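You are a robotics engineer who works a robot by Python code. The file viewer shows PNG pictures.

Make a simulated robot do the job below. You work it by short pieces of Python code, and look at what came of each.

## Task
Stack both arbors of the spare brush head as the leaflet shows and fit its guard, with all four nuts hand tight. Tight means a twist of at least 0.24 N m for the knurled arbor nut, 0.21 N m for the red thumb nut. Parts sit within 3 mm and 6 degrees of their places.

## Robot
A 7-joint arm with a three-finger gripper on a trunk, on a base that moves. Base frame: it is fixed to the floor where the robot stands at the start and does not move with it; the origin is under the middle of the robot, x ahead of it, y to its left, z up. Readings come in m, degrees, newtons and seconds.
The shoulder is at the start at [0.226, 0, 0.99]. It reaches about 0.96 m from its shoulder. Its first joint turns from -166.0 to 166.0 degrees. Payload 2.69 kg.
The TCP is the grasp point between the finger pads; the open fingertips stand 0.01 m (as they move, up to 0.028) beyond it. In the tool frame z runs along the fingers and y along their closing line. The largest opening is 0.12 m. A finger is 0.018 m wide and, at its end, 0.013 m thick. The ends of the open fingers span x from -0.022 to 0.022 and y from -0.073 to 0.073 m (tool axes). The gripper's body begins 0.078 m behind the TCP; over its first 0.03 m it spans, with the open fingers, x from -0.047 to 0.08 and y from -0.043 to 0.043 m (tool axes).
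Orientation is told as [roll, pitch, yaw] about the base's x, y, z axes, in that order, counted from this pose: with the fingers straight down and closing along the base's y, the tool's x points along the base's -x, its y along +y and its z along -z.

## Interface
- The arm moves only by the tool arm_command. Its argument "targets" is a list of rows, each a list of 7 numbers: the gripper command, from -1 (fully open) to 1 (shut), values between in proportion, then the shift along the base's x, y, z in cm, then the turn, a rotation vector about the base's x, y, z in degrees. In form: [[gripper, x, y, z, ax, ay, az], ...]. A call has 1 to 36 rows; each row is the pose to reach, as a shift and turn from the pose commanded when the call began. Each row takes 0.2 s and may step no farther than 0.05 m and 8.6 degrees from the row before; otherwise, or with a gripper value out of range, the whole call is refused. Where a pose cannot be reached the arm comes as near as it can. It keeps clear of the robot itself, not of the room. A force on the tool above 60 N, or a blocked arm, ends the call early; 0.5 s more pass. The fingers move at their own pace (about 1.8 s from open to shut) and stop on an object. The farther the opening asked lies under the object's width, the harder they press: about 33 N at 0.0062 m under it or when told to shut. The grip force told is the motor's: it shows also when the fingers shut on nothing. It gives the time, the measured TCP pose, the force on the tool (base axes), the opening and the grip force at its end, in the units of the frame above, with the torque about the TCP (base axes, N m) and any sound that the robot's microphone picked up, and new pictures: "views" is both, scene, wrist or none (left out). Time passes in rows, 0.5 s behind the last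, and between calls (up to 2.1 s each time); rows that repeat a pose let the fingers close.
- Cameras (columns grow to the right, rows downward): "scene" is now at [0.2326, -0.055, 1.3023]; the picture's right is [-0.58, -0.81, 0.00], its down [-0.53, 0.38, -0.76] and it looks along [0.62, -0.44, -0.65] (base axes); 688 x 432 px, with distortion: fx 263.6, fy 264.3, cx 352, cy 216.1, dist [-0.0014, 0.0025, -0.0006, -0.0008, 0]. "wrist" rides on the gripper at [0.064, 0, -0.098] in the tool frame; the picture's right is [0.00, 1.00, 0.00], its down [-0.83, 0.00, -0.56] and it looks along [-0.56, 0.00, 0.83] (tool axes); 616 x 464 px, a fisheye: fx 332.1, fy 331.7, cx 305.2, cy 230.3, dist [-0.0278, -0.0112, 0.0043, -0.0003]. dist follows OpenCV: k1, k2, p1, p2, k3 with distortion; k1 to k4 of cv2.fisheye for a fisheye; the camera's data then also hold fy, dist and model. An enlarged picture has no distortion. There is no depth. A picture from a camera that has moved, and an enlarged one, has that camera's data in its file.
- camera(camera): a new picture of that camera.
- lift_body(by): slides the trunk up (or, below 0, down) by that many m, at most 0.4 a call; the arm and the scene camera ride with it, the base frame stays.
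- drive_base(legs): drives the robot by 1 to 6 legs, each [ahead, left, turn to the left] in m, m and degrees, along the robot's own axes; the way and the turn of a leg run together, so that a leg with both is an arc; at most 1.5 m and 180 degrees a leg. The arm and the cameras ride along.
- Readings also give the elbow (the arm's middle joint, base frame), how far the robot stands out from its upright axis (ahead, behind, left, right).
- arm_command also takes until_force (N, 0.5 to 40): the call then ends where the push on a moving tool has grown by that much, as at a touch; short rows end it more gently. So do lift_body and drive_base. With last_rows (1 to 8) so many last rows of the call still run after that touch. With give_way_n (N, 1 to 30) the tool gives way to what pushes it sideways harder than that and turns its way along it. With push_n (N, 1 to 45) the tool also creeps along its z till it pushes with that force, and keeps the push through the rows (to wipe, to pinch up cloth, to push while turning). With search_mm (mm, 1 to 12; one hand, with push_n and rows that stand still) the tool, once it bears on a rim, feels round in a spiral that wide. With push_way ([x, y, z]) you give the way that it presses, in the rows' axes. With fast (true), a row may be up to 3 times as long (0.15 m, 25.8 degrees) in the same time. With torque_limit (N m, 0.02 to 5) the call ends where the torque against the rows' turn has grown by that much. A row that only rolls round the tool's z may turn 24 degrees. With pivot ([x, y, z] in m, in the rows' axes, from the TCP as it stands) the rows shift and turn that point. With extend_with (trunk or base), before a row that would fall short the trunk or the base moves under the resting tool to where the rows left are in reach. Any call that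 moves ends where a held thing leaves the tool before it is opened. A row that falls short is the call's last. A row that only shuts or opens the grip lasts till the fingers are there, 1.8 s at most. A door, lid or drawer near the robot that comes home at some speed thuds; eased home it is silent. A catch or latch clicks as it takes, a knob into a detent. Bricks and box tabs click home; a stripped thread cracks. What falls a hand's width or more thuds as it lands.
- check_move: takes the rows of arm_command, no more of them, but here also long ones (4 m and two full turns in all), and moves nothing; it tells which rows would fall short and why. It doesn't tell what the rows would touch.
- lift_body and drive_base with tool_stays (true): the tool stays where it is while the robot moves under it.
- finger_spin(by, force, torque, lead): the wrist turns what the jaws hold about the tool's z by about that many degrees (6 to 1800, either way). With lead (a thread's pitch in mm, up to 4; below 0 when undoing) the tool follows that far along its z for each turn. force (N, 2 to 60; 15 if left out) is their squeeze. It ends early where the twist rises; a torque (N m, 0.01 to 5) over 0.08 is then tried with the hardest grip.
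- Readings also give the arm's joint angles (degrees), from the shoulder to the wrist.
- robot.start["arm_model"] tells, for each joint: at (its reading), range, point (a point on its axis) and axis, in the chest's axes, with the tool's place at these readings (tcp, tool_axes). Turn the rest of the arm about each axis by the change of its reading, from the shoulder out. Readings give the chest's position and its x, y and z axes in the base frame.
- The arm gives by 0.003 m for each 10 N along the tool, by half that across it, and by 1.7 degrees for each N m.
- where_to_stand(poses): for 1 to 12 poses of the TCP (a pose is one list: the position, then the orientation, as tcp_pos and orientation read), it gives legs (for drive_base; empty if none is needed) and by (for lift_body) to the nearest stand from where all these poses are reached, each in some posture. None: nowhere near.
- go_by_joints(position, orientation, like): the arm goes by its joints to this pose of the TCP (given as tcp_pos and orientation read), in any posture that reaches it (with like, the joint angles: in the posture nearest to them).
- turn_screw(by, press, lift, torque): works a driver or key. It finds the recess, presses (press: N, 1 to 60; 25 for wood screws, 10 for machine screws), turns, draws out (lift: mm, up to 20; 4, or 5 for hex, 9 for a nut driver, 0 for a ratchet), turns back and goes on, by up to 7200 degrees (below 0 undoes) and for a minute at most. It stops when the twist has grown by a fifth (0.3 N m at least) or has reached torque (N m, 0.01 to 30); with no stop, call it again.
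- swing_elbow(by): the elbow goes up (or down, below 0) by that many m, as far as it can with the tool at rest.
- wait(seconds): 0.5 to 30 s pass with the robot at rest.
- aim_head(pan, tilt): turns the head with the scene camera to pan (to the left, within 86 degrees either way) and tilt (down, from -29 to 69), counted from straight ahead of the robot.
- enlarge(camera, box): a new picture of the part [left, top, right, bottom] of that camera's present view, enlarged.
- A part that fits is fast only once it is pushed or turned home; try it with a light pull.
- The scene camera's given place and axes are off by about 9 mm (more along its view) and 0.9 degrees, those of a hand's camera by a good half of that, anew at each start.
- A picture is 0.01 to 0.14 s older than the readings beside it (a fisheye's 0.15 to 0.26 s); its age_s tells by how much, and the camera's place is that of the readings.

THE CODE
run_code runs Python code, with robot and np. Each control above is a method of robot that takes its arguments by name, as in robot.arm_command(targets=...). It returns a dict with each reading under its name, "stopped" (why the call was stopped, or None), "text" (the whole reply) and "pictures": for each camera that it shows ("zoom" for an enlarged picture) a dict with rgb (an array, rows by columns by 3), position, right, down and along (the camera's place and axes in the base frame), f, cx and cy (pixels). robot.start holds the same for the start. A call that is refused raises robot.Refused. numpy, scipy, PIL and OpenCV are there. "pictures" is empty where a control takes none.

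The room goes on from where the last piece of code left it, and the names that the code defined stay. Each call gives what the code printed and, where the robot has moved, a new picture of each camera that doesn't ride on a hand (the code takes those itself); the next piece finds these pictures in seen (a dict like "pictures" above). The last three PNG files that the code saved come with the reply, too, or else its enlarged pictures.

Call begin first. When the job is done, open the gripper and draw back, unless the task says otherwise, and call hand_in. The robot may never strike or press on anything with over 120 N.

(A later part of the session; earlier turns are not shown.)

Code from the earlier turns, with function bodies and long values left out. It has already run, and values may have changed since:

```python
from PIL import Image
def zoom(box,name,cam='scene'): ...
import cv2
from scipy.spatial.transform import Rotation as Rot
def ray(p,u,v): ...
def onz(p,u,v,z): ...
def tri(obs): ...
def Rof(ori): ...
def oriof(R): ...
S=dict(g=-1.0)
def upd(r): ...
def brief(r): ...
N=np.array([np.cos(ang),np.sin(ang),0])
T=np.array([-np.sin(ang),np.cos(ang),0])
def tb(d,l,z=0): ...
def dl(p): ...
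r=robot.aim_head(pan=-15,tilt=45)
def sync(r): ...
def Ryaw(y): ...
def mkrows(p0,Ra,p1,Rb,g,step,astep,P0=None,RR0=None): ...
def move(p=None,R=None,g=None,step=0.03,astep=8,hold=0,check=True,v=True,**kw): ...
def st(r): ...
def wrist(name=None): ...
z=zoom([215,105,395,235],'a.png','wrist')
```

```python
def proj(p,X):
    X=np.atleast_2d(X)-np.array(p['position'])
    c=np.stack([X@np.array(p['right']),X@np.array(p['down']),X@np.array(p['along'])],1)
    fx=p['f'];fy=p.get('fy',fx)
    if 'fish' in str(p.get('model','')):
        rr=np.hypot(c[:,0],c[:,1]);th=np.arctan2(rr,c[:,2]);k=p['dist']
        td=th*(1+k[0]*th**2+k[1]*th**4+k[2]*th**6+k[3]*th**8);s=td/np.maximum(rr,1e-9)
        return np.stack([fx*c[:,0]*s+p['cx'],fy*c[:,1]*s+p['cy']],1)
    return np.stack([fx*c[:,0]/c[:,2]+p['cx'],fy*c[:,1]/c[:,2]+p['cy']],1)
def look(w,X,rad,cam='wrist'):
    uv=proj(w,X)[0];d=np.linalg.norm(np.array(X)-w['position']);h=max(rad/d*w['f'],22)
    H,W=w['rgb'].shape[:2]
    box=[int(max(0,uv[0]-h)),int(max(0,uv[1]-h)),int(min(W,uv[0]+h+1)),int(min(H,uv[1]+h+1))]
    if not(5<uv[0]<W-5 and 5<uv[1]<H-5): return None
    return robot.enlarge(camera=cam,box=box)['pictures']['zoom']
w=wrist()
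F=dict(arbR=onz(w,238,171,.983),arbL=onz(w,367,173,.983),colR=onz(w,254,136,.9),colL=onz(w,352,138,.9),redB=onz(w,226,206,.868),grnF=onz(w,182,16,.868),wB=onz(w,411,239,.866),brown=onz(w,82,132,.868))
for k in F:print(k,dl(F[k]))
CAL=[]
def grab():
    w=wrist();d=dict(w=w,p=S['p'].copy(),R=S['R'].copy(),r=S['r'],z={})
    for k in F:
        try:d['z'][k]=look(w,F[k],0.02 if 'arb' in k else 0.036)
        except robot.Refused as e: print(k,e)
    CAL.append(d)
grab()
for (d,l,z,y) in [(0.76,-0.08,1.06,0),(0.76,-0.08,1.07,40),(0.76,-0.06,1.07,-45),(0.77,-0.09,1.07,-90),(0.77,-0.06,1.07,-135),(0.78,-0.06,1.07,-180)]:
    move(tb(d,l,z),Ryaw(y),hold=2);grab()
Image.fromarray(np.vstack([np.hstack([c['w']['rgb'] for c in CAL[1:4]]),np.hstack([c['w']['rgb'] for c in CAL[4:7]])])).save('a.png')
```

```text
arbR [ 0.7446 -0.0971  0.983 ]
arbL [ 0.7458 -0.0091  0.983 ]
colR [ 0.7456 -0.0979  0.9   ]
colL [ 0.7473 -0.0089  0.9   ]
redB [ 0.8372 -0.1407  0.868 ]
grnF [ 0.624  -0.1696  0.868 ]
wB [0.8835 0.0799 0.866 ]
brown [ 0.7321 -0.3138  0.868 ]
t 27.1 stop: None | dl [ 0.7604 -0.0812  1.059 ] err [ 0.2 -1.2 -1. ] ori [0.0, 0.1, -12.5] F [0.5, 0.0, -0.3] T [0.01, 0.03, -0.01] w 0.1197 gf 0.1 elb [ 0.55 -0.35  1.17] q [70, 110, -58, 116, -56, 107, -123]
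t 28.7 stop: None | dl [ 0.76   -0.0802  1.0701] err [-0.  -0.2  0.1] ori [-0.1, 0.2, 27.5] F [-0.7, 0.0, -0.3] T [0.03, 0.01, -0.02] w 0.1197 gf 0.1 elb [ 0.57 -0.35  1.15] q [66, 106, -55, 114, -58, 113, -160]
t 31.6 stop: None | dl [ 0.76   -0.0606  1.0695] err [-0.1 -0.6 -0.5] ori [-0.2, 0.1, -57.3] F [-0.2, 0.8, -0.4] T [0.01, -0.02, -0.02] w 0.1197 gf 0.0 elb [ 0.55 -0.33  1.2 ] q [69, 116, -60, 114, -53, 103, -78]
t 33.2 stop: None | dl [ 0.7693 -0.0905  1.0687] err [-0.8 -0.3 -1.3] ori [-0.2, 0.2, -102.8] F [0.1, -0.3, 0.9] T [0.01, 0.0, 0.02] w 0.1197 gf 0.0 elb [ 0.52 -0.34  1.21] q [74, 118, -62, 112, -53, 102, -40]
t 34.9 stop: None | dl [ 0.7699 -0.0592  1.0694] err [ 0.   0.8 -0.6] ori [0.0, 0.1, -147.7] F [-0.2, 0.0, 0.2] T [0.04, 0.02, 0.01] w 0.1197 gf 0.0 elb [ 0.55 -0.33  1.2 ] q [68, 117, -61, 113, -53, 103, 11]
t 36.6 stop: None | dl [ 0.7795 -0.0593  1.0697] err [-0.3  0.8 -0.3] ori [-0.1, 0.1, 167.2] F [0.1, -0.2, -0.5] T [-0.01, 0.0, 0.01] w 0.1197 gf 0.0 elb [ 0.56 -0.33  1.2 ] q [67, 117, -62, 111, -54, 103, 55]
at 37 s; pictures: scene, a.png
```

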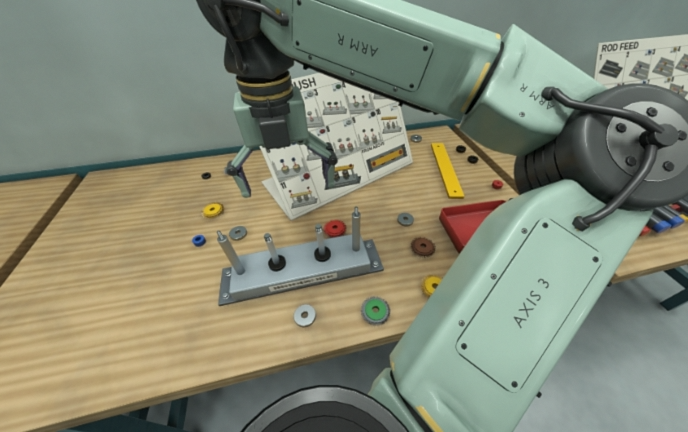

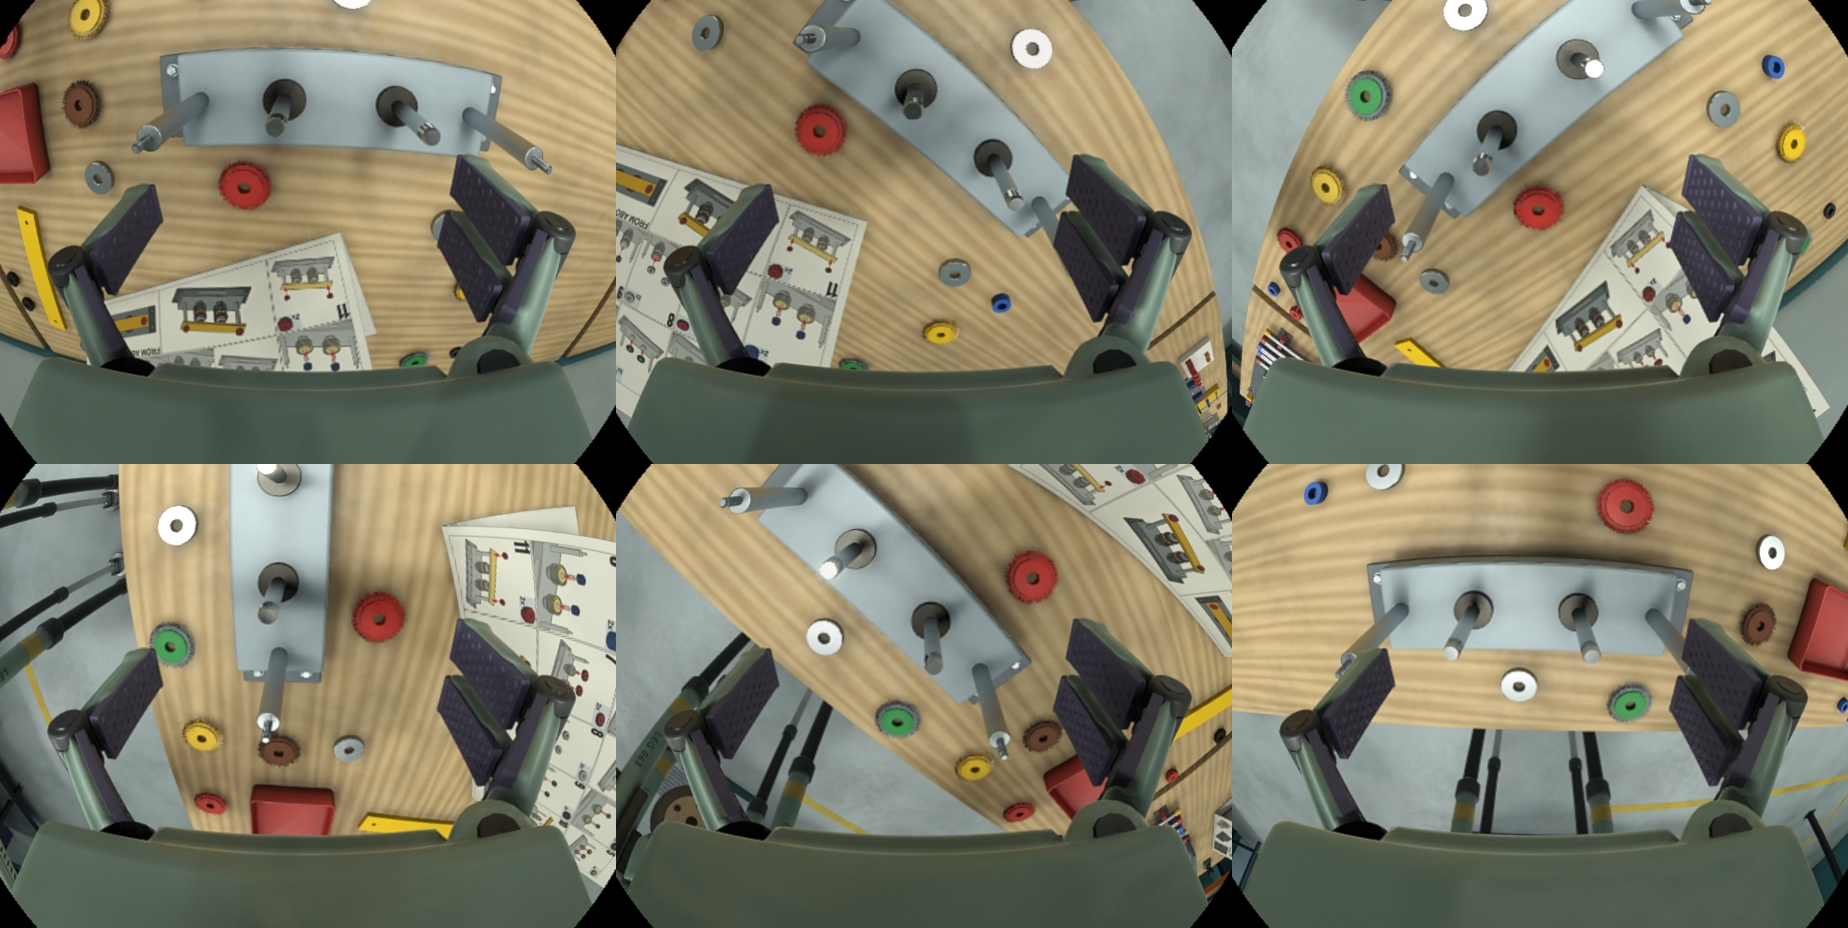

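```python
for (d,l,z,y) in [(0.76,-0.10,1.07,-225),(0.76,-0.06,1.07,-268),(0.72,-0.10,1.12,-200),(0.72,-0.10,1.12,-110),(0.68,-0.12,1.12,-20),(0.70,-0.09,1.05,0)]:
    move(tb(d,l,z),Ryaw(y),hold=2);grab()
def ortho(p,C,half,res=0.0002,ex=None,ey=None):
    ex=N if ex is None else ex; ey=T if ey is None else ey
    n=int(round(2*half/res))+1
    a=(np.arange(n)-(n-1)/2)*res
    X=np.array(C)[None,None]+(-a)[:,None,None]*ex+(-a)[None,:,None]*ey   # up = depth, left = left
    uv=proj(p,X.reshape(-1,3)).reshape(n,n,2).astype(np.float32)
    return cv2.remap(p['rgb'],uv[...,0],uv[...,1],cv2.INTER_CUBIC)
rowsI=[]
for k in F:
    rowsI.append(np.hstack([cv2.resize(ortho(c['z'][k],F[k],0.015 if 'arb' in k else 0.03),(140,140),interpolation=cv2.INTER_AREA) if c['z'].get(k) else np.zeros((140,140,3),np.uint8) for c in CAL]))
Image.fromarray(np.vstack(rowsI)).save('a.png')
```

```text
t 38.3 stop: None | dl [ 0.7601 -0.1003  1.0708] err [ 0.  -0.3  0.8] ori [-0.2, 0.2, 122.2] F [0.2, 0.8, 0.0] T [0.0, 0.04, 0.01] w 0.1197 gf 0.1 elb [ 0.51 -0.35  1.21] q [76, 117, -61, 114, -53, 102, 95]
t 40.0 stop: None | dl [ 0.7599 -0.06    1.07  ] err [-0.1  0.   0. ] ori [-0.2, 0.0, 79.3] F [-0.3, -1.3, 0.6] T [0.01, 0.01, -0.01] w 0.1197 gf 0.0 elb [ 0.53 -0.33  1.22] q [72, 120, -61, 115, -51, 100, 142]
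t 42.5 stop: None | dl [ 0.7193 -0.1021  1.1191] err [-1.1 -1.9 -0.9] ori [-0.3, 0.3, 147.3] F [-0.8, 0.1, 1.5] T [0.02, 0.01, 0.0] w 0.1197 gf 0.0 elb [ 0.52 -0.35  1.19] q [74, 112, -49, 114, -50, 113, 77]
t 45.4 stop: None | dl [ 0.7199 -0.1012  1.1192] err [-0.3 -1.1 -0.8] ori [-0.2, 0.1, -122.4] F [0.2, -0.4, -0.2] T [0.0, -0.02, 0.0] w 0.1197 gf 0.0 elb [ 0.52 -0.35  1.19] q [74, 112, -49, 113, -50, 114, -13]
t 48.5 stop: None | dl [ 0.6809 -0.1215  1.1202] err [ 0.6 -1.7  0.2] ori [-0.1, -0.1, -32.4] F [-0.1, -0.8, -0.2] T [0.01, 0.02, 0.0] w 0.1197 gf 0.1 elb [ 0.48 -0.37  1.19] q [82, 112, -45, 118, -46, 114, -105]
t 49.6 stop: None | dl [ 0.6984 -0.0906  1.0493] err [-1.7 -0.3 -0.7] ori [0.0, 0.2, -12.4] F [0.1, -0.4, 0.1] T [-0.01, -0.03, 0.01] w 0.1197 gf 0.0 elb [ 0.51 -0.37  1.16] q [77, 108, -53, 126, -52, 107, -120]
at 50 s; pictures: scene, a.png
```

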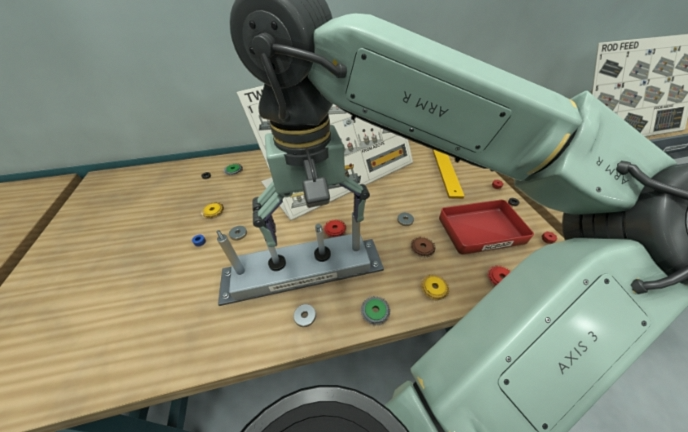

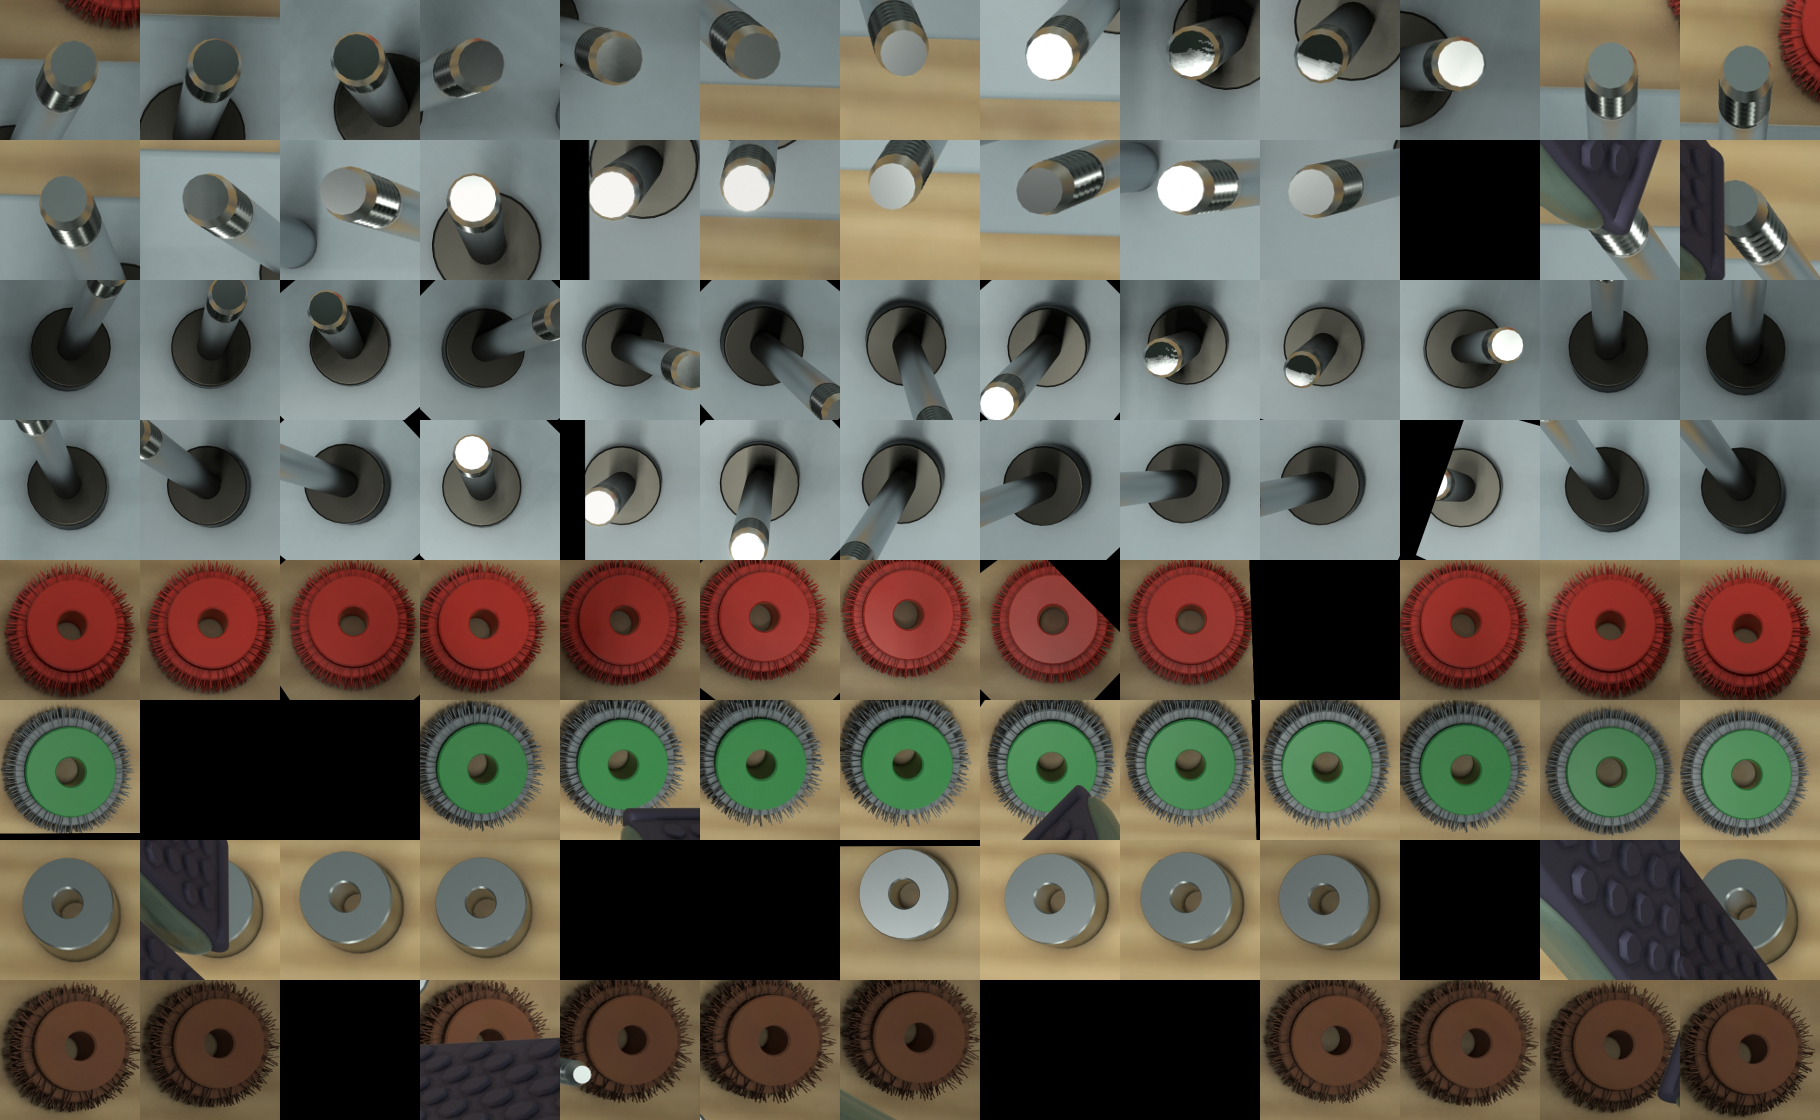

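```python
from scipy import ndimage as ndi
from scipy.optimize import minimize,least_squares
def fitc(p,C,radii,search=0.007,res=0.0001,ex=None,ey=None,freeR=True,sig=1.5,arc=None):
    ex=N if ex is None else ex; ey=T if ey is None else ey
    half=max(radii)+search+0.002
    im=ortho(p,C,half,res,ex,ey);f=np.log(im.astype(np.float32)+15)
    n=im.shape[0];c0=(n-1)/2
    gy=np.stack([ndi.gaussian_filter(f[...,i],sig,order=(1,0)) for i in range(3)],-1)
    gx=np.stack([ndi.gaussian_filter(f[...,i],sig,order=(0,1)) for i in range(3)],-1)
    th=np.linspace(0,2*np.pi,120,endpoint=False)
    if arc is not None: th=np.radians(np.linspace(arc[0],arc[1],120))
    cs,sn=np.cos(th),np.sin(th)
    def score(x,y,rs):
        x=np.atleast_1d(x)[:,None];y=np.atleast_1d(y)[:,None];tot=0
        for r_ in rs:
            X=(x+r_*cs).astype(np.float32);Y=(y+r_*sn).astype(np.float32)
            a=cv2.remap(gx,X,Y,cv2.INTER_LINEAR);b=cv2.remap(gy,X,Y,cv2.INTER_LINEAR)
            rad=np.linalg.norm(a*cs[None,:,None]+b*sn[None,:,None],axis=-1);tan=np.linalg.norm(-a*sn[None,:,None]+b*cs[None,:,None],axis=-1)
            tot=tot+np.sqrt(np.maximum(rad-tan,0)+1e-4).mean(1)
        return tot/len(rs)
    s=search/res;g=np.arange(-s,s+.1,2 if s<90 else 3);GX,GY=np.meshgrid(g,g);rs=np.array(radii)/res
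    sc=score(GX.ravel()+c0,GY.ravel()+c0,rs);i=sc.argmax()
    x0=np.array([GX.ravel()[i]+c0,GY.ravel()[i]+c0,*rs])
    if freeR:
        o=minimize(lambda v:-score(v[0],v[1],v[2:])[0],x0,method='Nelder-Mead',options=dict(initial_simplex=np.vstack([x0,x0+np.eye(len(x0))*1.5]),xatol=.03,fatol=1e-5));v=o.x
    else:
        o=minimize(lambda v:-score(v[0],v[1],rs)[0],x0[:2],method='Nelder-Mead',options=dict(initial_simplex=np.vstack([x0[:2],x0[:2]+np.eye(2)*1.5]),xatol=.03,fatol=1e-5));v=np.r_[o.x,rs]
    X=np.array(C)-(v[1]-c0)*res*ex-(v[0]-c0)*res*ey
    vis=im.copy()
    for r_ in v[2:]:
        for t_ in np.linspace(0,2*np.pi,36,endpoint=False): cv2.circle(vis,(int(round(v[0]+r_*np.cos(t_))),int(round(v[1]+r_*np.sin(t_)))),1,(0,255,255),-1)
    return dict(X=X,r=v[2:]*res,s=-o.fun,vis=vis)
RAD=dict(arbR=[.0051],arbL=[.0051],colR=[.017],colL=[.017],redB=[.0065,.019],grnF=[.0065,.019],wB=[.0068,.019],brown=[.0065,.019])
skip={('arbL',11),('arbL',12),('colL',10),('wB',1),('wB',11),('wB',12),('brown',3)}
OBS=[];rowsI=[]
for k in F:
    row=[];rr=[]
    for i,c in enumerate(CAL):
        if not c['z'].get(k) or (k,i) in skip: row.append(np.zeros((140,140,3),np.uint8));continue
        f=fitc(c['z'][k],F[k],RAD[k],search=0.009);row.append(cv2.resize(f['vis'],(140,140),interpolation=cv2.INTER_AREA))
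        OBS.append((k,i,f));rr.append(f['r']*1000)
    print(k,np.array(rr).T.round(2))
    rowsI.append(np.hstack(row))
Image.fromarray(np.vstack(rowsI)).save('a.png')
```

```text
arbR [[5.66 4.91 4.94 5.29 5.17 5.19 4.97 4.98 4.95 4.93 4.97 4.92 5.21]]
arbL [[5.09 4.94 4.99 4.95 4.95 4.97 4.97 5.07 5.   4.93]]
colR [[17.07 17.07 17.12 17.04 17.02 16.96 16.97 17.07 17.05 16.99 17.02 17.07 16.96]]
colL [[17.09 17.12 17.02 16.99 16.97 17.07 16.95 16.95 16.95 17.06 16.94 17.05]]
redB [[ 6.28  6.27  6.28  6.25  6.25  6.29  6.32  6.86  6.47  6.28  6.27  6.27]
 [19.42 19.45 19.42 19.35 19.38 18.98 18.99 18.88 19.13 19.42 19.45 19.46]]
grnF [[ 6.89  6.23  6.26  6.3   6.28  6.29  6.89  6.91  6.91  6.69  6.85]
 [18.88 19.36 19.34 19.5  18.97 19.54 18.91 18.96 18.96 19.07 18.83]]
wB [[ 6.93  6.98  6.93  6.88  6.89  6.94  6.89]
 [19.22 19.36 19.18 19.14 19.11 19.23 19.11]]
brown [[ 6.28  6.27  6.24  6.28  6.32  6.28  6.31  6.26  6.25]
 [19.49 19.39 19.45 19.58 19.64 19.51 19.53 19.42 19.33]]
at 50 s; pictures: a.png
```

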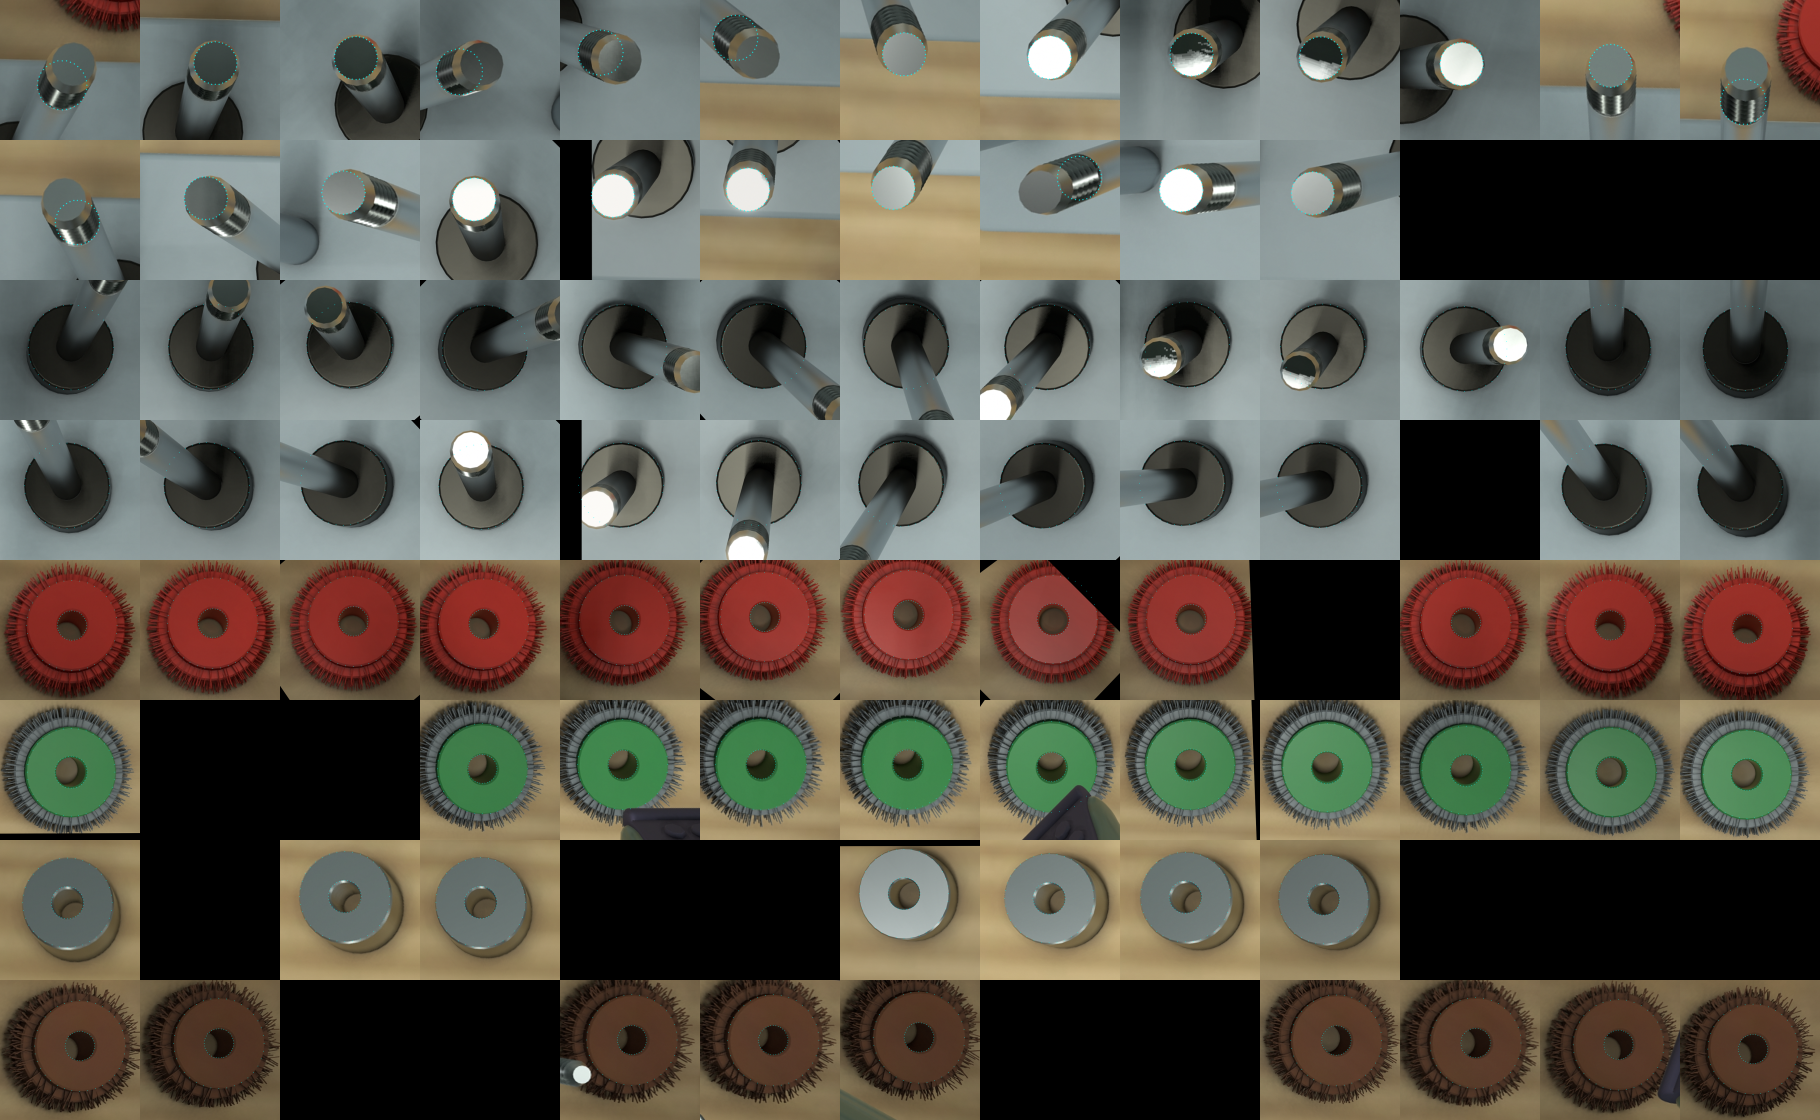

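```python
bad={('arbR',i) for i in (0,3,4,5,12)}|{('arbL',0),('arbL',7)}
def camR(p): 
    M=np.stack([p['right'],p['down'],p['along']],1);u,_,vt=np.linalg.svd(M);return u@vt
tn=np.array([c['R'].T@(c['w']['position']-c['p']) for c in CAL]);print(tn.mean(0),tn.std(0))
Rn=Rot.from_matrix([c['R'].T@camR(c['w']) for c in CAL]);Rnom=Rn.mean().as_matrix();print(Rnom,np.degrees((Rn*Rn.mean().inv()).as_rotvec()).std(0))
tnom=tn.mean(0)
ob=[]
for k,i,f in OBS:
    if (k,i) in bad: continue
    z=CAL[i]['z'][k];d=camR(z).T@(f['X']-z['position']);ob.append((k,i,d/np.linalg.norm(d)))
keys=list(F)
def solve(mode,sp,sr):
    def base(c):
        if mode=='cmd': return c['p'],c['R']
        if mode=='cam':
            R=camR(c['w'])@Rnom.T;return c['w']['position']-R@tnom,R
        if mode=='tcp': return np.array(c['r']['tcp_pos']),Rof(c['r']['orientation'])
    B=[base(c) for c in CAL];nk=len(keys)
    def res(v):
        tc=tnom+v[:3];Rc=Rnom@Rot.from_rotvec(v[3:6]).as_matrix();X=v[6:6+3*nk].reshape(-1,3);dv=v[6+3*nk:].reshape(-1,6);out=[]
        Rs=Rot.from_rotvec(dv[:,3:]).as_matrix()
        for k,i,d in ob:
            p,R=B[i];R=Rs[i]@R;p=p+dv[i,:3]
            x=(R@Rc).T@(X[keys.index(k)]-p-R@tc)
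            out+=list((x-d*(x@d))/0.00012)
        return np.r_[out,(dv[:,:3]/sp).ravel(),(dv[:,3:]/np.radians(sr)).ravel(),v[:3]/0.005,v[3:6]/0.01]
    v0=np.r_[np.zeros(6),np.concatenate([F[k] for k in keys]),np.zeros(6*len(CAL))]
    o=least_squares(res,v0,x_scale=0.001,loss='soft_l1',f_scale=2);v=o.x
    cov=np.linalg.inv(o.jac.T@o.jac)
    dv=v[6+3*nk:].reshape(-1,6)
    print(mode,'cost',o.cost,'dt mm',v[:3]*1000,'+-',np.sqrt(np.diag(cov))[:3]*1000,'dR deg',np.degrees(v[3:6]),'obs rms',np.sqrt(np.mean(o.fun[:3*len(ob)]**2))*.12,'pose dev',dv[:,:3].std(0)*1000,np.degrees(dv[:,3:].std(0)))
    return v
for m in('cam','tcp','cmd'): v=solve(m,0.0006,0.12)
print((v[6+24:].reshape(-1,6)*[1000,1000,1000,57.3,57.3,57.3]).round(2))
for k,x in zip(keys,v[6:30].reshape(-1,3)):print(k,dl(x))
```

```text
[ 0.0637 -0.0004 -0.0985] [0.001  0.0012 0.0005]
[[ 0.0048 -0.8323 -0.5544]
 [ 1.      0.0051  0.0009]
 [ 0.0021 -0.5544  0.8323]] [0.1123 0.1243 0.1518]
cam cost 42.34057764900126 dt mm [-1.5054  1.9229  0.3921] +- [0.3845 0.4138 4.9914] dR deg [ 0.1965 -0.3087  0.1324] obs rms 0.04497747443817473 pose dev [0.4435 0.6147 0.5314] [0.0987 0.0644 0.1292]
tcp cost 45.09876946129285 dt mm [-0.9822  1.1579 -0.1975] +- [0.3918 0.4014 4.9882] dR deg [ 0.0791  0.1912 -0.3913] obs rms 0.04617377520957688 pose dev [0.5179 0.5692 0.56  ] [0.0777 0.0544 0.1587]
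cmd cost 37.34562553960555 dt mm [-1.7577  2.     -0.162 ] +- [0.3844 0.379  4.9882] dR deg [ 0.2009 -0.2796  0.0829] obs rms 0.04529485046858618 pose dev [0.3269 0.2537 0.3354] [0.11   0.1081 0.1225]
[[ 0.1  -0.    0.47  0.24 -0.13 -0.05]
 [-0.5   0.    0.26  0.09 -0.03 -0.04]
 [-0.17  0.04 -0.06 -0.13  0.1   0.03]
 [-0.53 -0.01  0.62 -0.12  0.02  0.16]
 [-0.38 -0.18 -0.22  0.13  0.13 -0.2 ]
 [ 0.36  0.08  0.1  -0.11  0.08  0.23]
 [ 0.38 -0.08 -0.3  -0.01  0.16 -0.03]
 [ 0.08  0.02  0.3  -0.02 -0.07 -0.07]
 [ 0.21  0.77 -0.4  -0.1  -0.05 -0.09]
 [-0.31 -0.18 -0.39  0.04 -0.18  0.01]
 [ 0.27 -0.26 -0.09 -0.03 -0.01  0.17]
 [ 0.42  0.17  0.18 -0.06 -0.15 -0.16]
 [ 0.02 -0.27 -0.44  0.11  0.1   0.06]]
arbR [ 0.7474 -0.0956  0.9826]
arbL [ 0.7501 -0.0055  0.9827]
colR [ 0.7474 -0.0957  0.9018]
colL [ 0.75   -0.0056  0.902 ]
redB [ 0.8428 -0.1409  0.8629]
grnF [ 0.6232 -0.1692  0.8629]
wB [0.8904 0.084  0.8628]
brown [ 0.7352 -0.3199  0.8628]
at 50 s; pictures: none, as the robot has not moved
```

```python
TC=tnom+np.array([-0.00165,0.00195,0]);RC=Rnom@Rot.from_rotvec(np.radians([0.2,-0.29,0.1])).as_matrix()
FE={k:x.copy() for k,x in zip(keys,v[6:30].reshape(-1,3))}
def fix(pic,p=None,R=None):
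    p=S['p'] if p is None else p;R=S['R'] if R is None else R
    q=dict(pic);M=R@RC;q['position']=p+R@TC;q['right'],q['down'],q['along']=M[:,0],M[:,1],M[:,2];return q
def wristf(name=None): return fix(wrist(name))
def lookf(w,X,rad):
    z=look(w,X,rad);return fix(z) if z else None
def G(w): return float(np.clip(1-w/0.06,-1,1))
move(tb(0.70,-0.09,1.07))
move(tb(0.70,0.24,1.07),g=G(0.04))
move(tb(0.70,0.24,0.90),hold=1)
wrist('a.png')
r=move(tb(0.70,0.24,0.87),step=0.002,until_force=3);print(r['text'])
wrist('b.png');
```

```text
t 50.4 stop: None | dl [ 0.7003 -0.0913  1.0699] err [-0.  -1.4 -0.1] ori [0.1, 0.1, -12.5] F [0.8, -0.1, 0.0] T [-0.01, 0.03, -0.02] w 0.1197 gf 0.0 elb [ 0.51 -0.36  1.17] q [77, 110, -51, 123, -50, 108, -121]
t 53.1 stop: None | dl [0.6975 0.2408 1.069 ] err [-2.3  1.4 -1. ] ori [-0.2, 0.3, -12.5] F [0.3, 0.3, 1.0] T [0.01, -0.02, -0.03] w 0.0394 gf 0.0 elb [ 0.72 -0.11  1.21] q [16, 117, -66, 104, -57, 104, -82]
t 54.9 stop: None | dl [0.6988 0.2406 0.9001] err [-1.   0.9  0.1] ori [0.0, 0.2, -12.5] F [0.6, -0.2, -1.0] T [0.01, -0.04, 0.0] w 0.0394 gf 0.0 elb [ 0.75 -0.11  1.13] q [17, 105, -82, 119, -73, 90, -77]
t 57.0 stop: stopped in row 8: the force on the tool changed by as much as was asked; the commanded pose now lies on the row's line, as far along as the tool got | dl [0.6992 0.2385 0.8888] err [0. 0. 0.] ori [0.0, 0.1, -12.5] F [-0.9, -0.6, 1.1] T [0.01, 0.0, 0.03] w 0.0394 gf 0.1 elb [ 0.75 -0.12  1.12] q [17, 104, -83, 120, -74, 89, -77]
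time_s: 57.0
tcp_pos: [0.7344, 0.0802, 0.8888]
orientation: [0.0, 0.1, -12.5]
force: [-0.9, -0.6, 1.1]
wrist_torque: [0.01, 0.0, 0.03]
width: 0.0394
grip_force: 0.1
joint angles: [17.1, 104.4, -83.1, 119.6, -74.0, 88.8, -76.9]
elbow: [0.7077, -0.2771, 1.125]
joints allow a turn about the tool's z of: [250.0, -100.0]
trunk travel left (down, up): [-0.605, 0.008]
robot x, y, heading: [0.1673, -0.0898, -12.5]
stands out: [0.635, 0.306, 0.333, 0.306]
chest position: [0.2897, -0.1154, 1.0277]
chest axes: [[0.976, -0.2176, 0.0001], [0.2176, 0.976, 0.0], [-0.0001, 0.0, 1.0]]
head pan, tilt: [-15.1, 44.9]
stopped in row 8: the force on the tool changed by as much as was asked; the commanded pose now lies on the row's line, as far along as the tool got
at 57 s; pictures: scene, a.png, b.png
```

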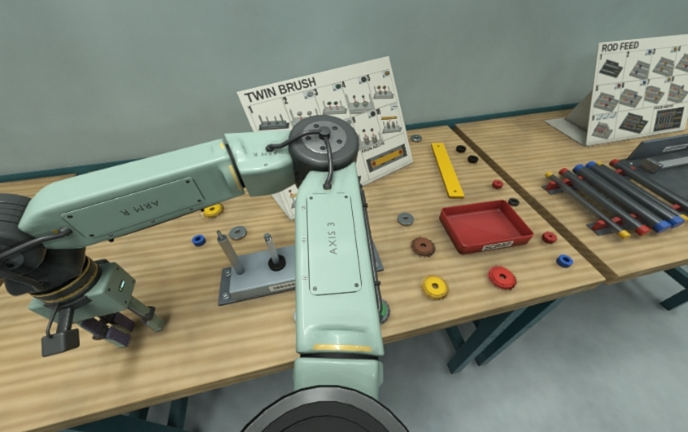

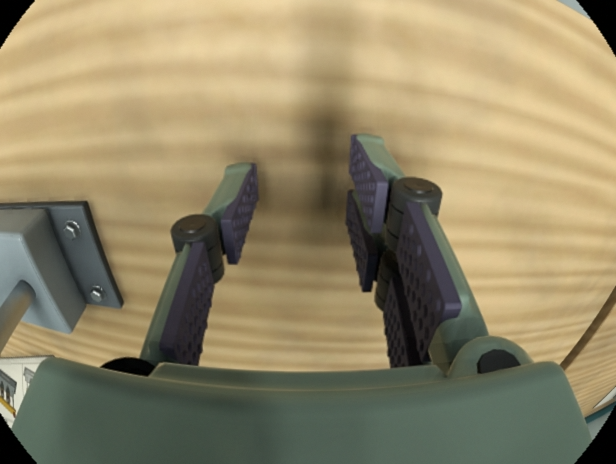

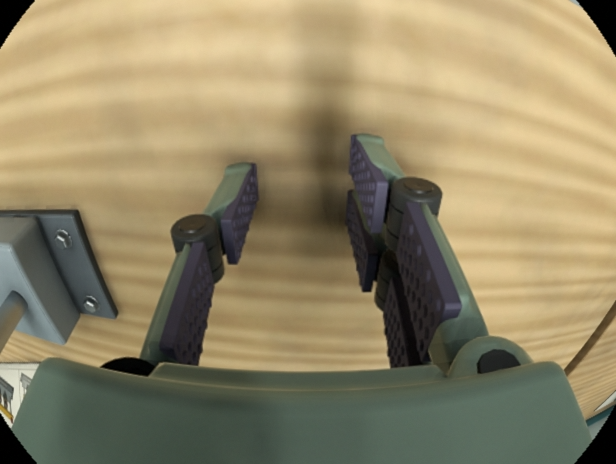

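```python
def move(p=None,R=None,g=None,step=0.03,astep=8,hold=0,check=True,v=True,**kw):
    p=S['p'].copy() if p is None else np.array(p,float); R=S['R'] if R is None else R
    if g is not None: S['g']=g
    rows=mkrows(S['p'],S['R'],p,R,S['g'],step,astep)
    rows+= [rows[-1]]*hold
    assert len(rows)<=36,len(rows)
    if check and np.linalg.norm(p-S['p'])+np.linalg.norm(R-S['R'])>0.02:
        t=robot.check_move(targets=rows)['text']
        if 'every row is in reach' not in t: raise RuntimeError(t)
    r=robot.arm_command(targets=rows,**kw)
    if 'push_n' in kw or 'give_way_n' in kw: sync(r)
    elif r['stopped'] and "on the row's line" in r['stopped'] and np.linalg.norm(p-S['p'])>1e-4 and np.allclose(R,S['R']):
        u=(p-S['p'])/np.linalg.norm(p-S['p']);S['p']=S['p']+u*((np.array(r['tcp_pos'])-S['p'])@u);S['r']=r
    elif r['stopped']: sync(r)
    else: S['p']=p;S['R']=R;S['r']=r
    if v: st(r)
    return r
def fz(s=1.0):
    r=robot.wait(seconds=s);return np.array(r['force']),np.array(r['wrist_torque'])
S['p']=tb(0.70,0.24,0.8888);S['R']=Ryaw(0)
def probe(z0,z1,dz=0.001,lim=4):
    out=[]
    for z in np.arange(z0,z1-1e-6,-dz):
        p=S['p'].copy();p[2]=z;r=move(p,hold=4,v=False);out.append((round(z,4),r['tcp_pos'][2],r['force'][2]))
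        if r['force'][2]>lim:break
    print(out)
probe(0.890,0.876)
move(tb(0.70,0.24,0.895),v=False)
```

```text
[(np.float64(0.89), 0.8895, 0.2), (np.float64(0.889), 0.8878, -0.4), (np.float64(0.888), 0.8877, 2.5), (np.float64(0.887), 0.8877, 5.8)]
at 62 s; pictures: scene
```

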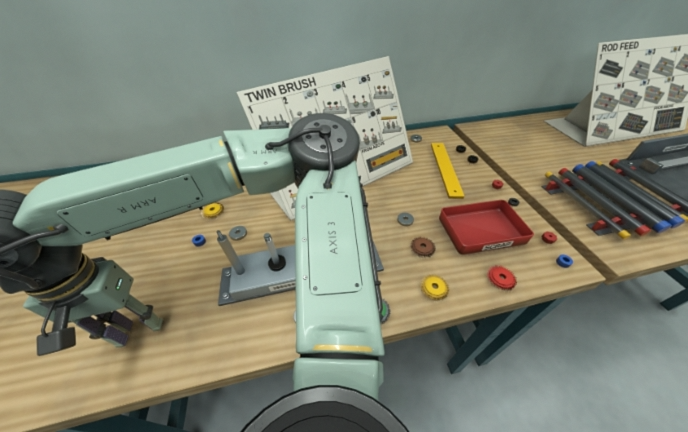

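```python
TIP={}
for wd in (0.02,0.03,0.056,0.07):
    move(tb(0.70,0.24,0.895),v=False);r=move(g=G(wd),hold=2,v=False);print(wd,r['width'])
    probe(0.891,0.878,lim=2.0)
    w=wristf();TIP[wd]=(S['p'].copy(),fix(robot.enlarge(camera='wrist',box=[185,110,435,260])['pictures']['zoom']))
move(tb(0.70,0.24,0.895),v=False)
Image.fromarray(np.vstack([np.hstack([TIP[k][1]['rgb'] for k in (0.02,0.03)]),np.hstack([TIP[k][1]['rgb'] for k in (0.056,0.07)])])).save('a.png')
```

```text
0.02 0.0196
[(np.float64(0.891), 0.8915, -0.8), (np.float64(0.89), 0.889, 0.4), (np.float64(0.889), 0.8884, 0.1), (np.float64(0.888), 0.888, 2.6)]
0.03 0.0296
[(np.float64(0.891), 0.8909, 0.1), (np.float64(0.89), 0.889, -0.4), (np.float64(0.889), 0.8891, -0.5), (np.float64(0.888), 0.8887, 2.6)]
0.056 0.0557
[(np.float64(0.891), 0.8911, 0.4), (np.float64(0.89), 0.8897, 0.2), (np.float64(0.889), 0.8878, -0.5), (np.float64(0.888), 0.8865, 0.4), (np.float64(0.887), 0.8865, 3.3)]
0.07 0.0699
[(np.float64(0.891), 0.8897, 0.2), (np.float64(0.89), 0.8909, 0.3), (np.float64(0.889), 0.8893, -0.3), (np.float64(0.888), 0.8874, 0.4), (np.float64(0.887), 0.8865, -0.4), (np.float64(0.886), 0.8861, 0.1), (np.float64(0.885), 0.886, 2.3)]
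at 91 s; pictures: scene, a.png
```

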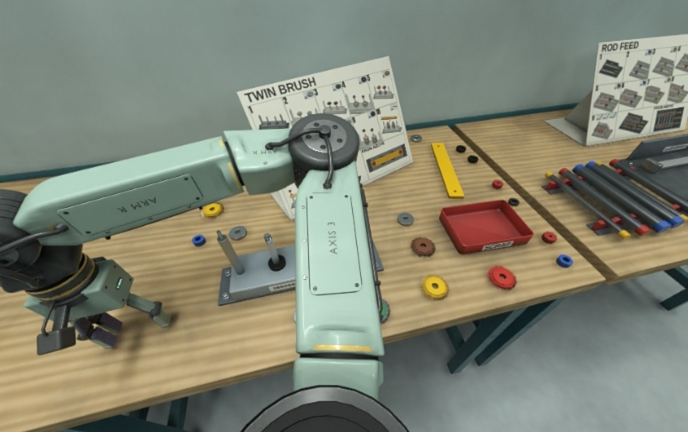

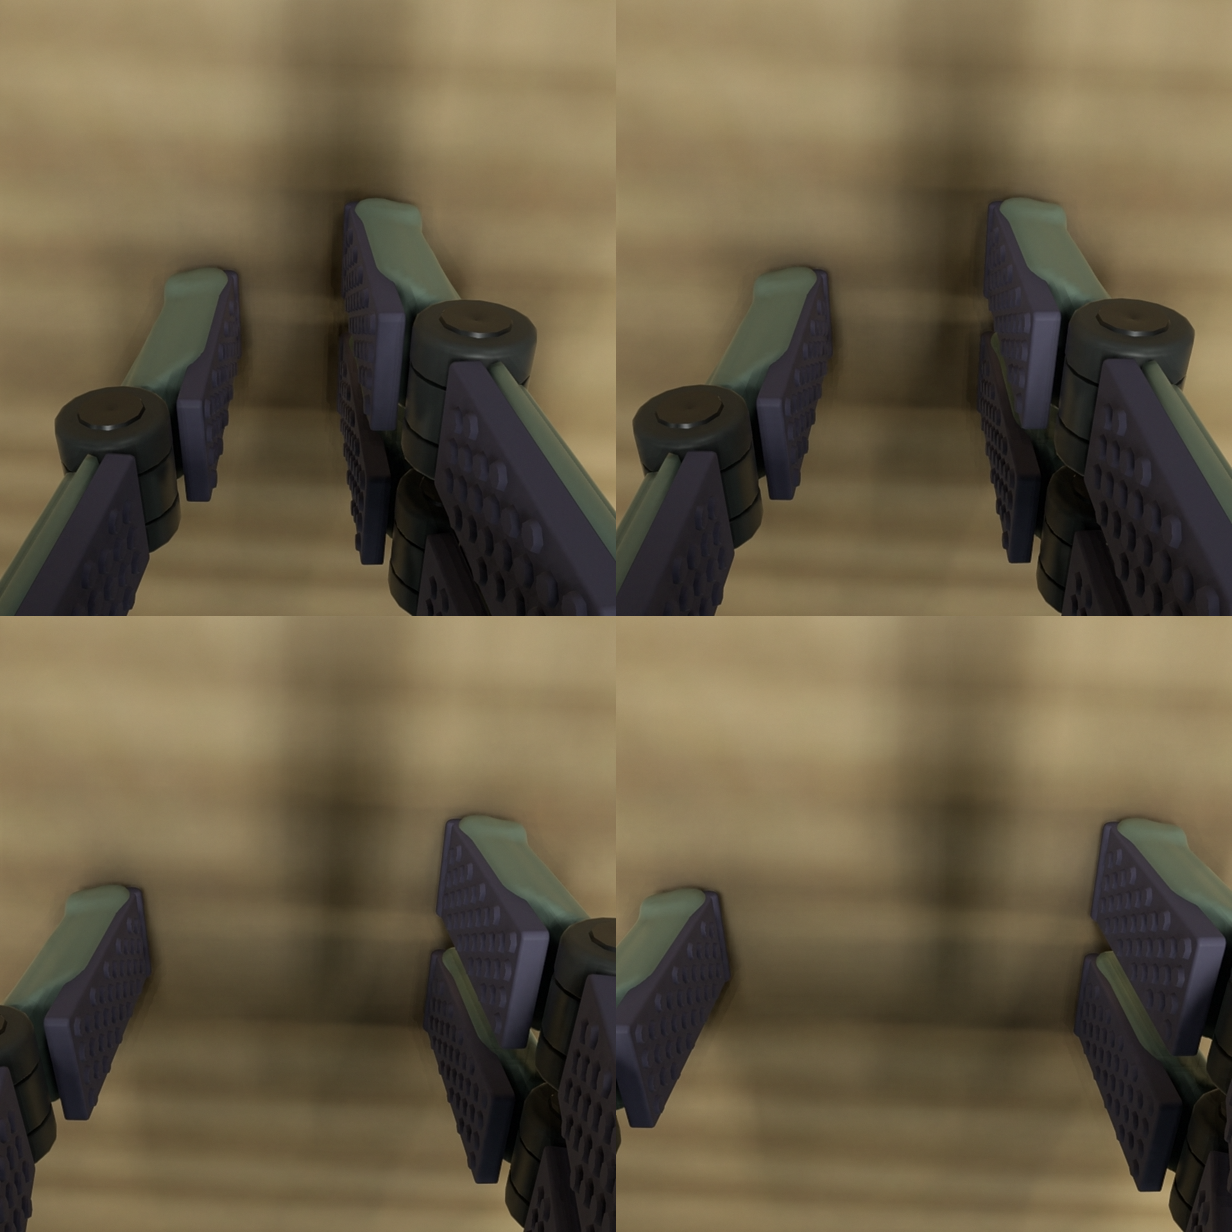

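```python
for wd,pts in ((0.056,[(143,272),(152,359),(446,206),(437,299),(429,337),(422,414)]),(0.07,[(719-616,276),(730-616,362),(1103-616,208),(1092-616,301),(1084-616,340),(1074-616,417)]),(0.03,[(829-616,272),(832-616,356),(987-616,204),(984-616,297),(980-616,336),(978-616,412)])):
    p0,z=TIP[wd]
    for zz in (0.8605,0.855):
        print(wd,zz,[tuple(((Ryaw(0).T@(onz(z,u,v,zz)-p0))*1000).round(1)[:2].tolist()) for u,v in pts])
```

```text
0.056 0.8605 [(11.6, -26.4), (-6.2, -26.7), (23.6, 26.7), (6.5, 27.0), (-1.3, 26.4), (-18.6, 26.7)]
0.056 0.855 [(9.4, -27.6), (-9.2, -27.9), (21.9, 27.8), (4.0, 28.2), (-4.1, 27.4), (-22.2, 27.8)]
0.07 0.8605 [(11.6, -33.1), (-5.8, -33.5), (23.9, 33.2), (7.0, 33.7), (-0.9, 33.3), (-18.0, 33.5)]
0.07 0.855 [(9.4, -34.7), (-8.8, -35.1), (22.2, 34.7), (4.5, 35.2), (-3.7, 34.7), (-21.6, 35.0)]
0.03 0.8605 [(11.2, -13.9), (-6.0, -14.4), (23.6, 14.0), (6.4, 14.5), (-1.6, 14.1), (-18.8, 14.6)]
0.03 0.855 [(9.0, -14.6), (-9.0, -15.1), (22.0, 14.6), (4.0, 15.0), (-4.4, 14.7), (-22.4, 15.2)]
at 91 s; pictures: none, as the robot has not moved
```

```python
TC=TC+np.array([0,0,-0.0055])
for k in FE: FE[k][2]+=0.0055
ZT=0.8605;ZH=1.08
ARB=dict(L=(FE['arbL']+FE['colL'])/2,R=(FE['arbR']+FE['colR'])/2)
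for k in ARB: ARB[k][2]=0.9881
def tip(w): return float(np.interp(w,[0,.04,.056,.07,.12],[.0283,.0283,.0275,.0252,.010]))
def up(z=ZH,**kw):
    p=S['p'].copy();p[2]=z;return move(p,**kw)
def at(X,z): return np.array([X[0],X[1],z])
def save(ims,name='a.png',size=400):
    Image.fromarray(np.hstack([cv2.resize(i,(int(size*i.shape[1]/i.shape[0]),size),interpolation=cv2.INTER_AREA) for i in ims])).save(name)
S['yaw']=0.
def goto(p,yaw=None,g=None,v=True,hold=0,step=0.035):
    # travel with explicit yaw winding
    y0=S['yaw'];yaw=y0 if yaw is None else yaw;p0=S['p'].copy();p=np.array(p,float)
    n=max(1,int(np.ceil(abs(yaw-y0)/170)),int(np.ceil(np.linalg.norm(p-p0)/0.9)))
    for i in range(1,n+1):
        y=y0+(yaw-y0)*i/n
        r=move(p0+(p-p0)*i/n,Ryaw(y),g=g,v=v and i==n,hold=hold if i==n else 0,step=step)
        if r['stopped']: raise RuntimeError(r['stopped'])
        S['yaw']=y
    return r
up(v=False)
goto(tb(0.645,-0.04,ZH),0,g=G(0.056))
up(0.96,hold=2)
w=wristf('a.png')
X=tb(0.65,-0.04,ZT+0.008);z=lookf(w,X,0.04);f=fitc(z,X,[.0069,.0192],search=0.012);print(dl(f['X']),f['r'],f['s'])
save([z['rgb'],f['vis']],'b.png',600)
```

```text
t 95.0 stop: None | dl [ 0.6436 -0.0404  1.0773] err [-1.4 -0.1 -2.7] ori [0.2, 0.2, -12.5] F [-0.6, -1.0, 0.0] T [-0.01, -0.02, -0.01] w 0.0553 gf 0.0 elb [ 0.54 -0.35  1.17] q [70, 108, -42, 129, -43, 110, -104]
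t 96.4 stop: None | dl [ 0.6442 -0.0404  0.9595] err [-0.8 -0.3 -0.5] ori [0.1, 0.3, -12.5] F [0.2, -0.2, -0.1] T [0.01, -0.03, 0.02] w 0.0553 gf 0.1 elb [ 0.53 -0.38  1.13] q [75, 104, -57, 144, -55, 97, -105]
[ 0.6503 -0.0409  0.8685] [0.0068 0.0197] 0.26346005984340626
at 96 s; pictures: scene, a.png, b.png
```

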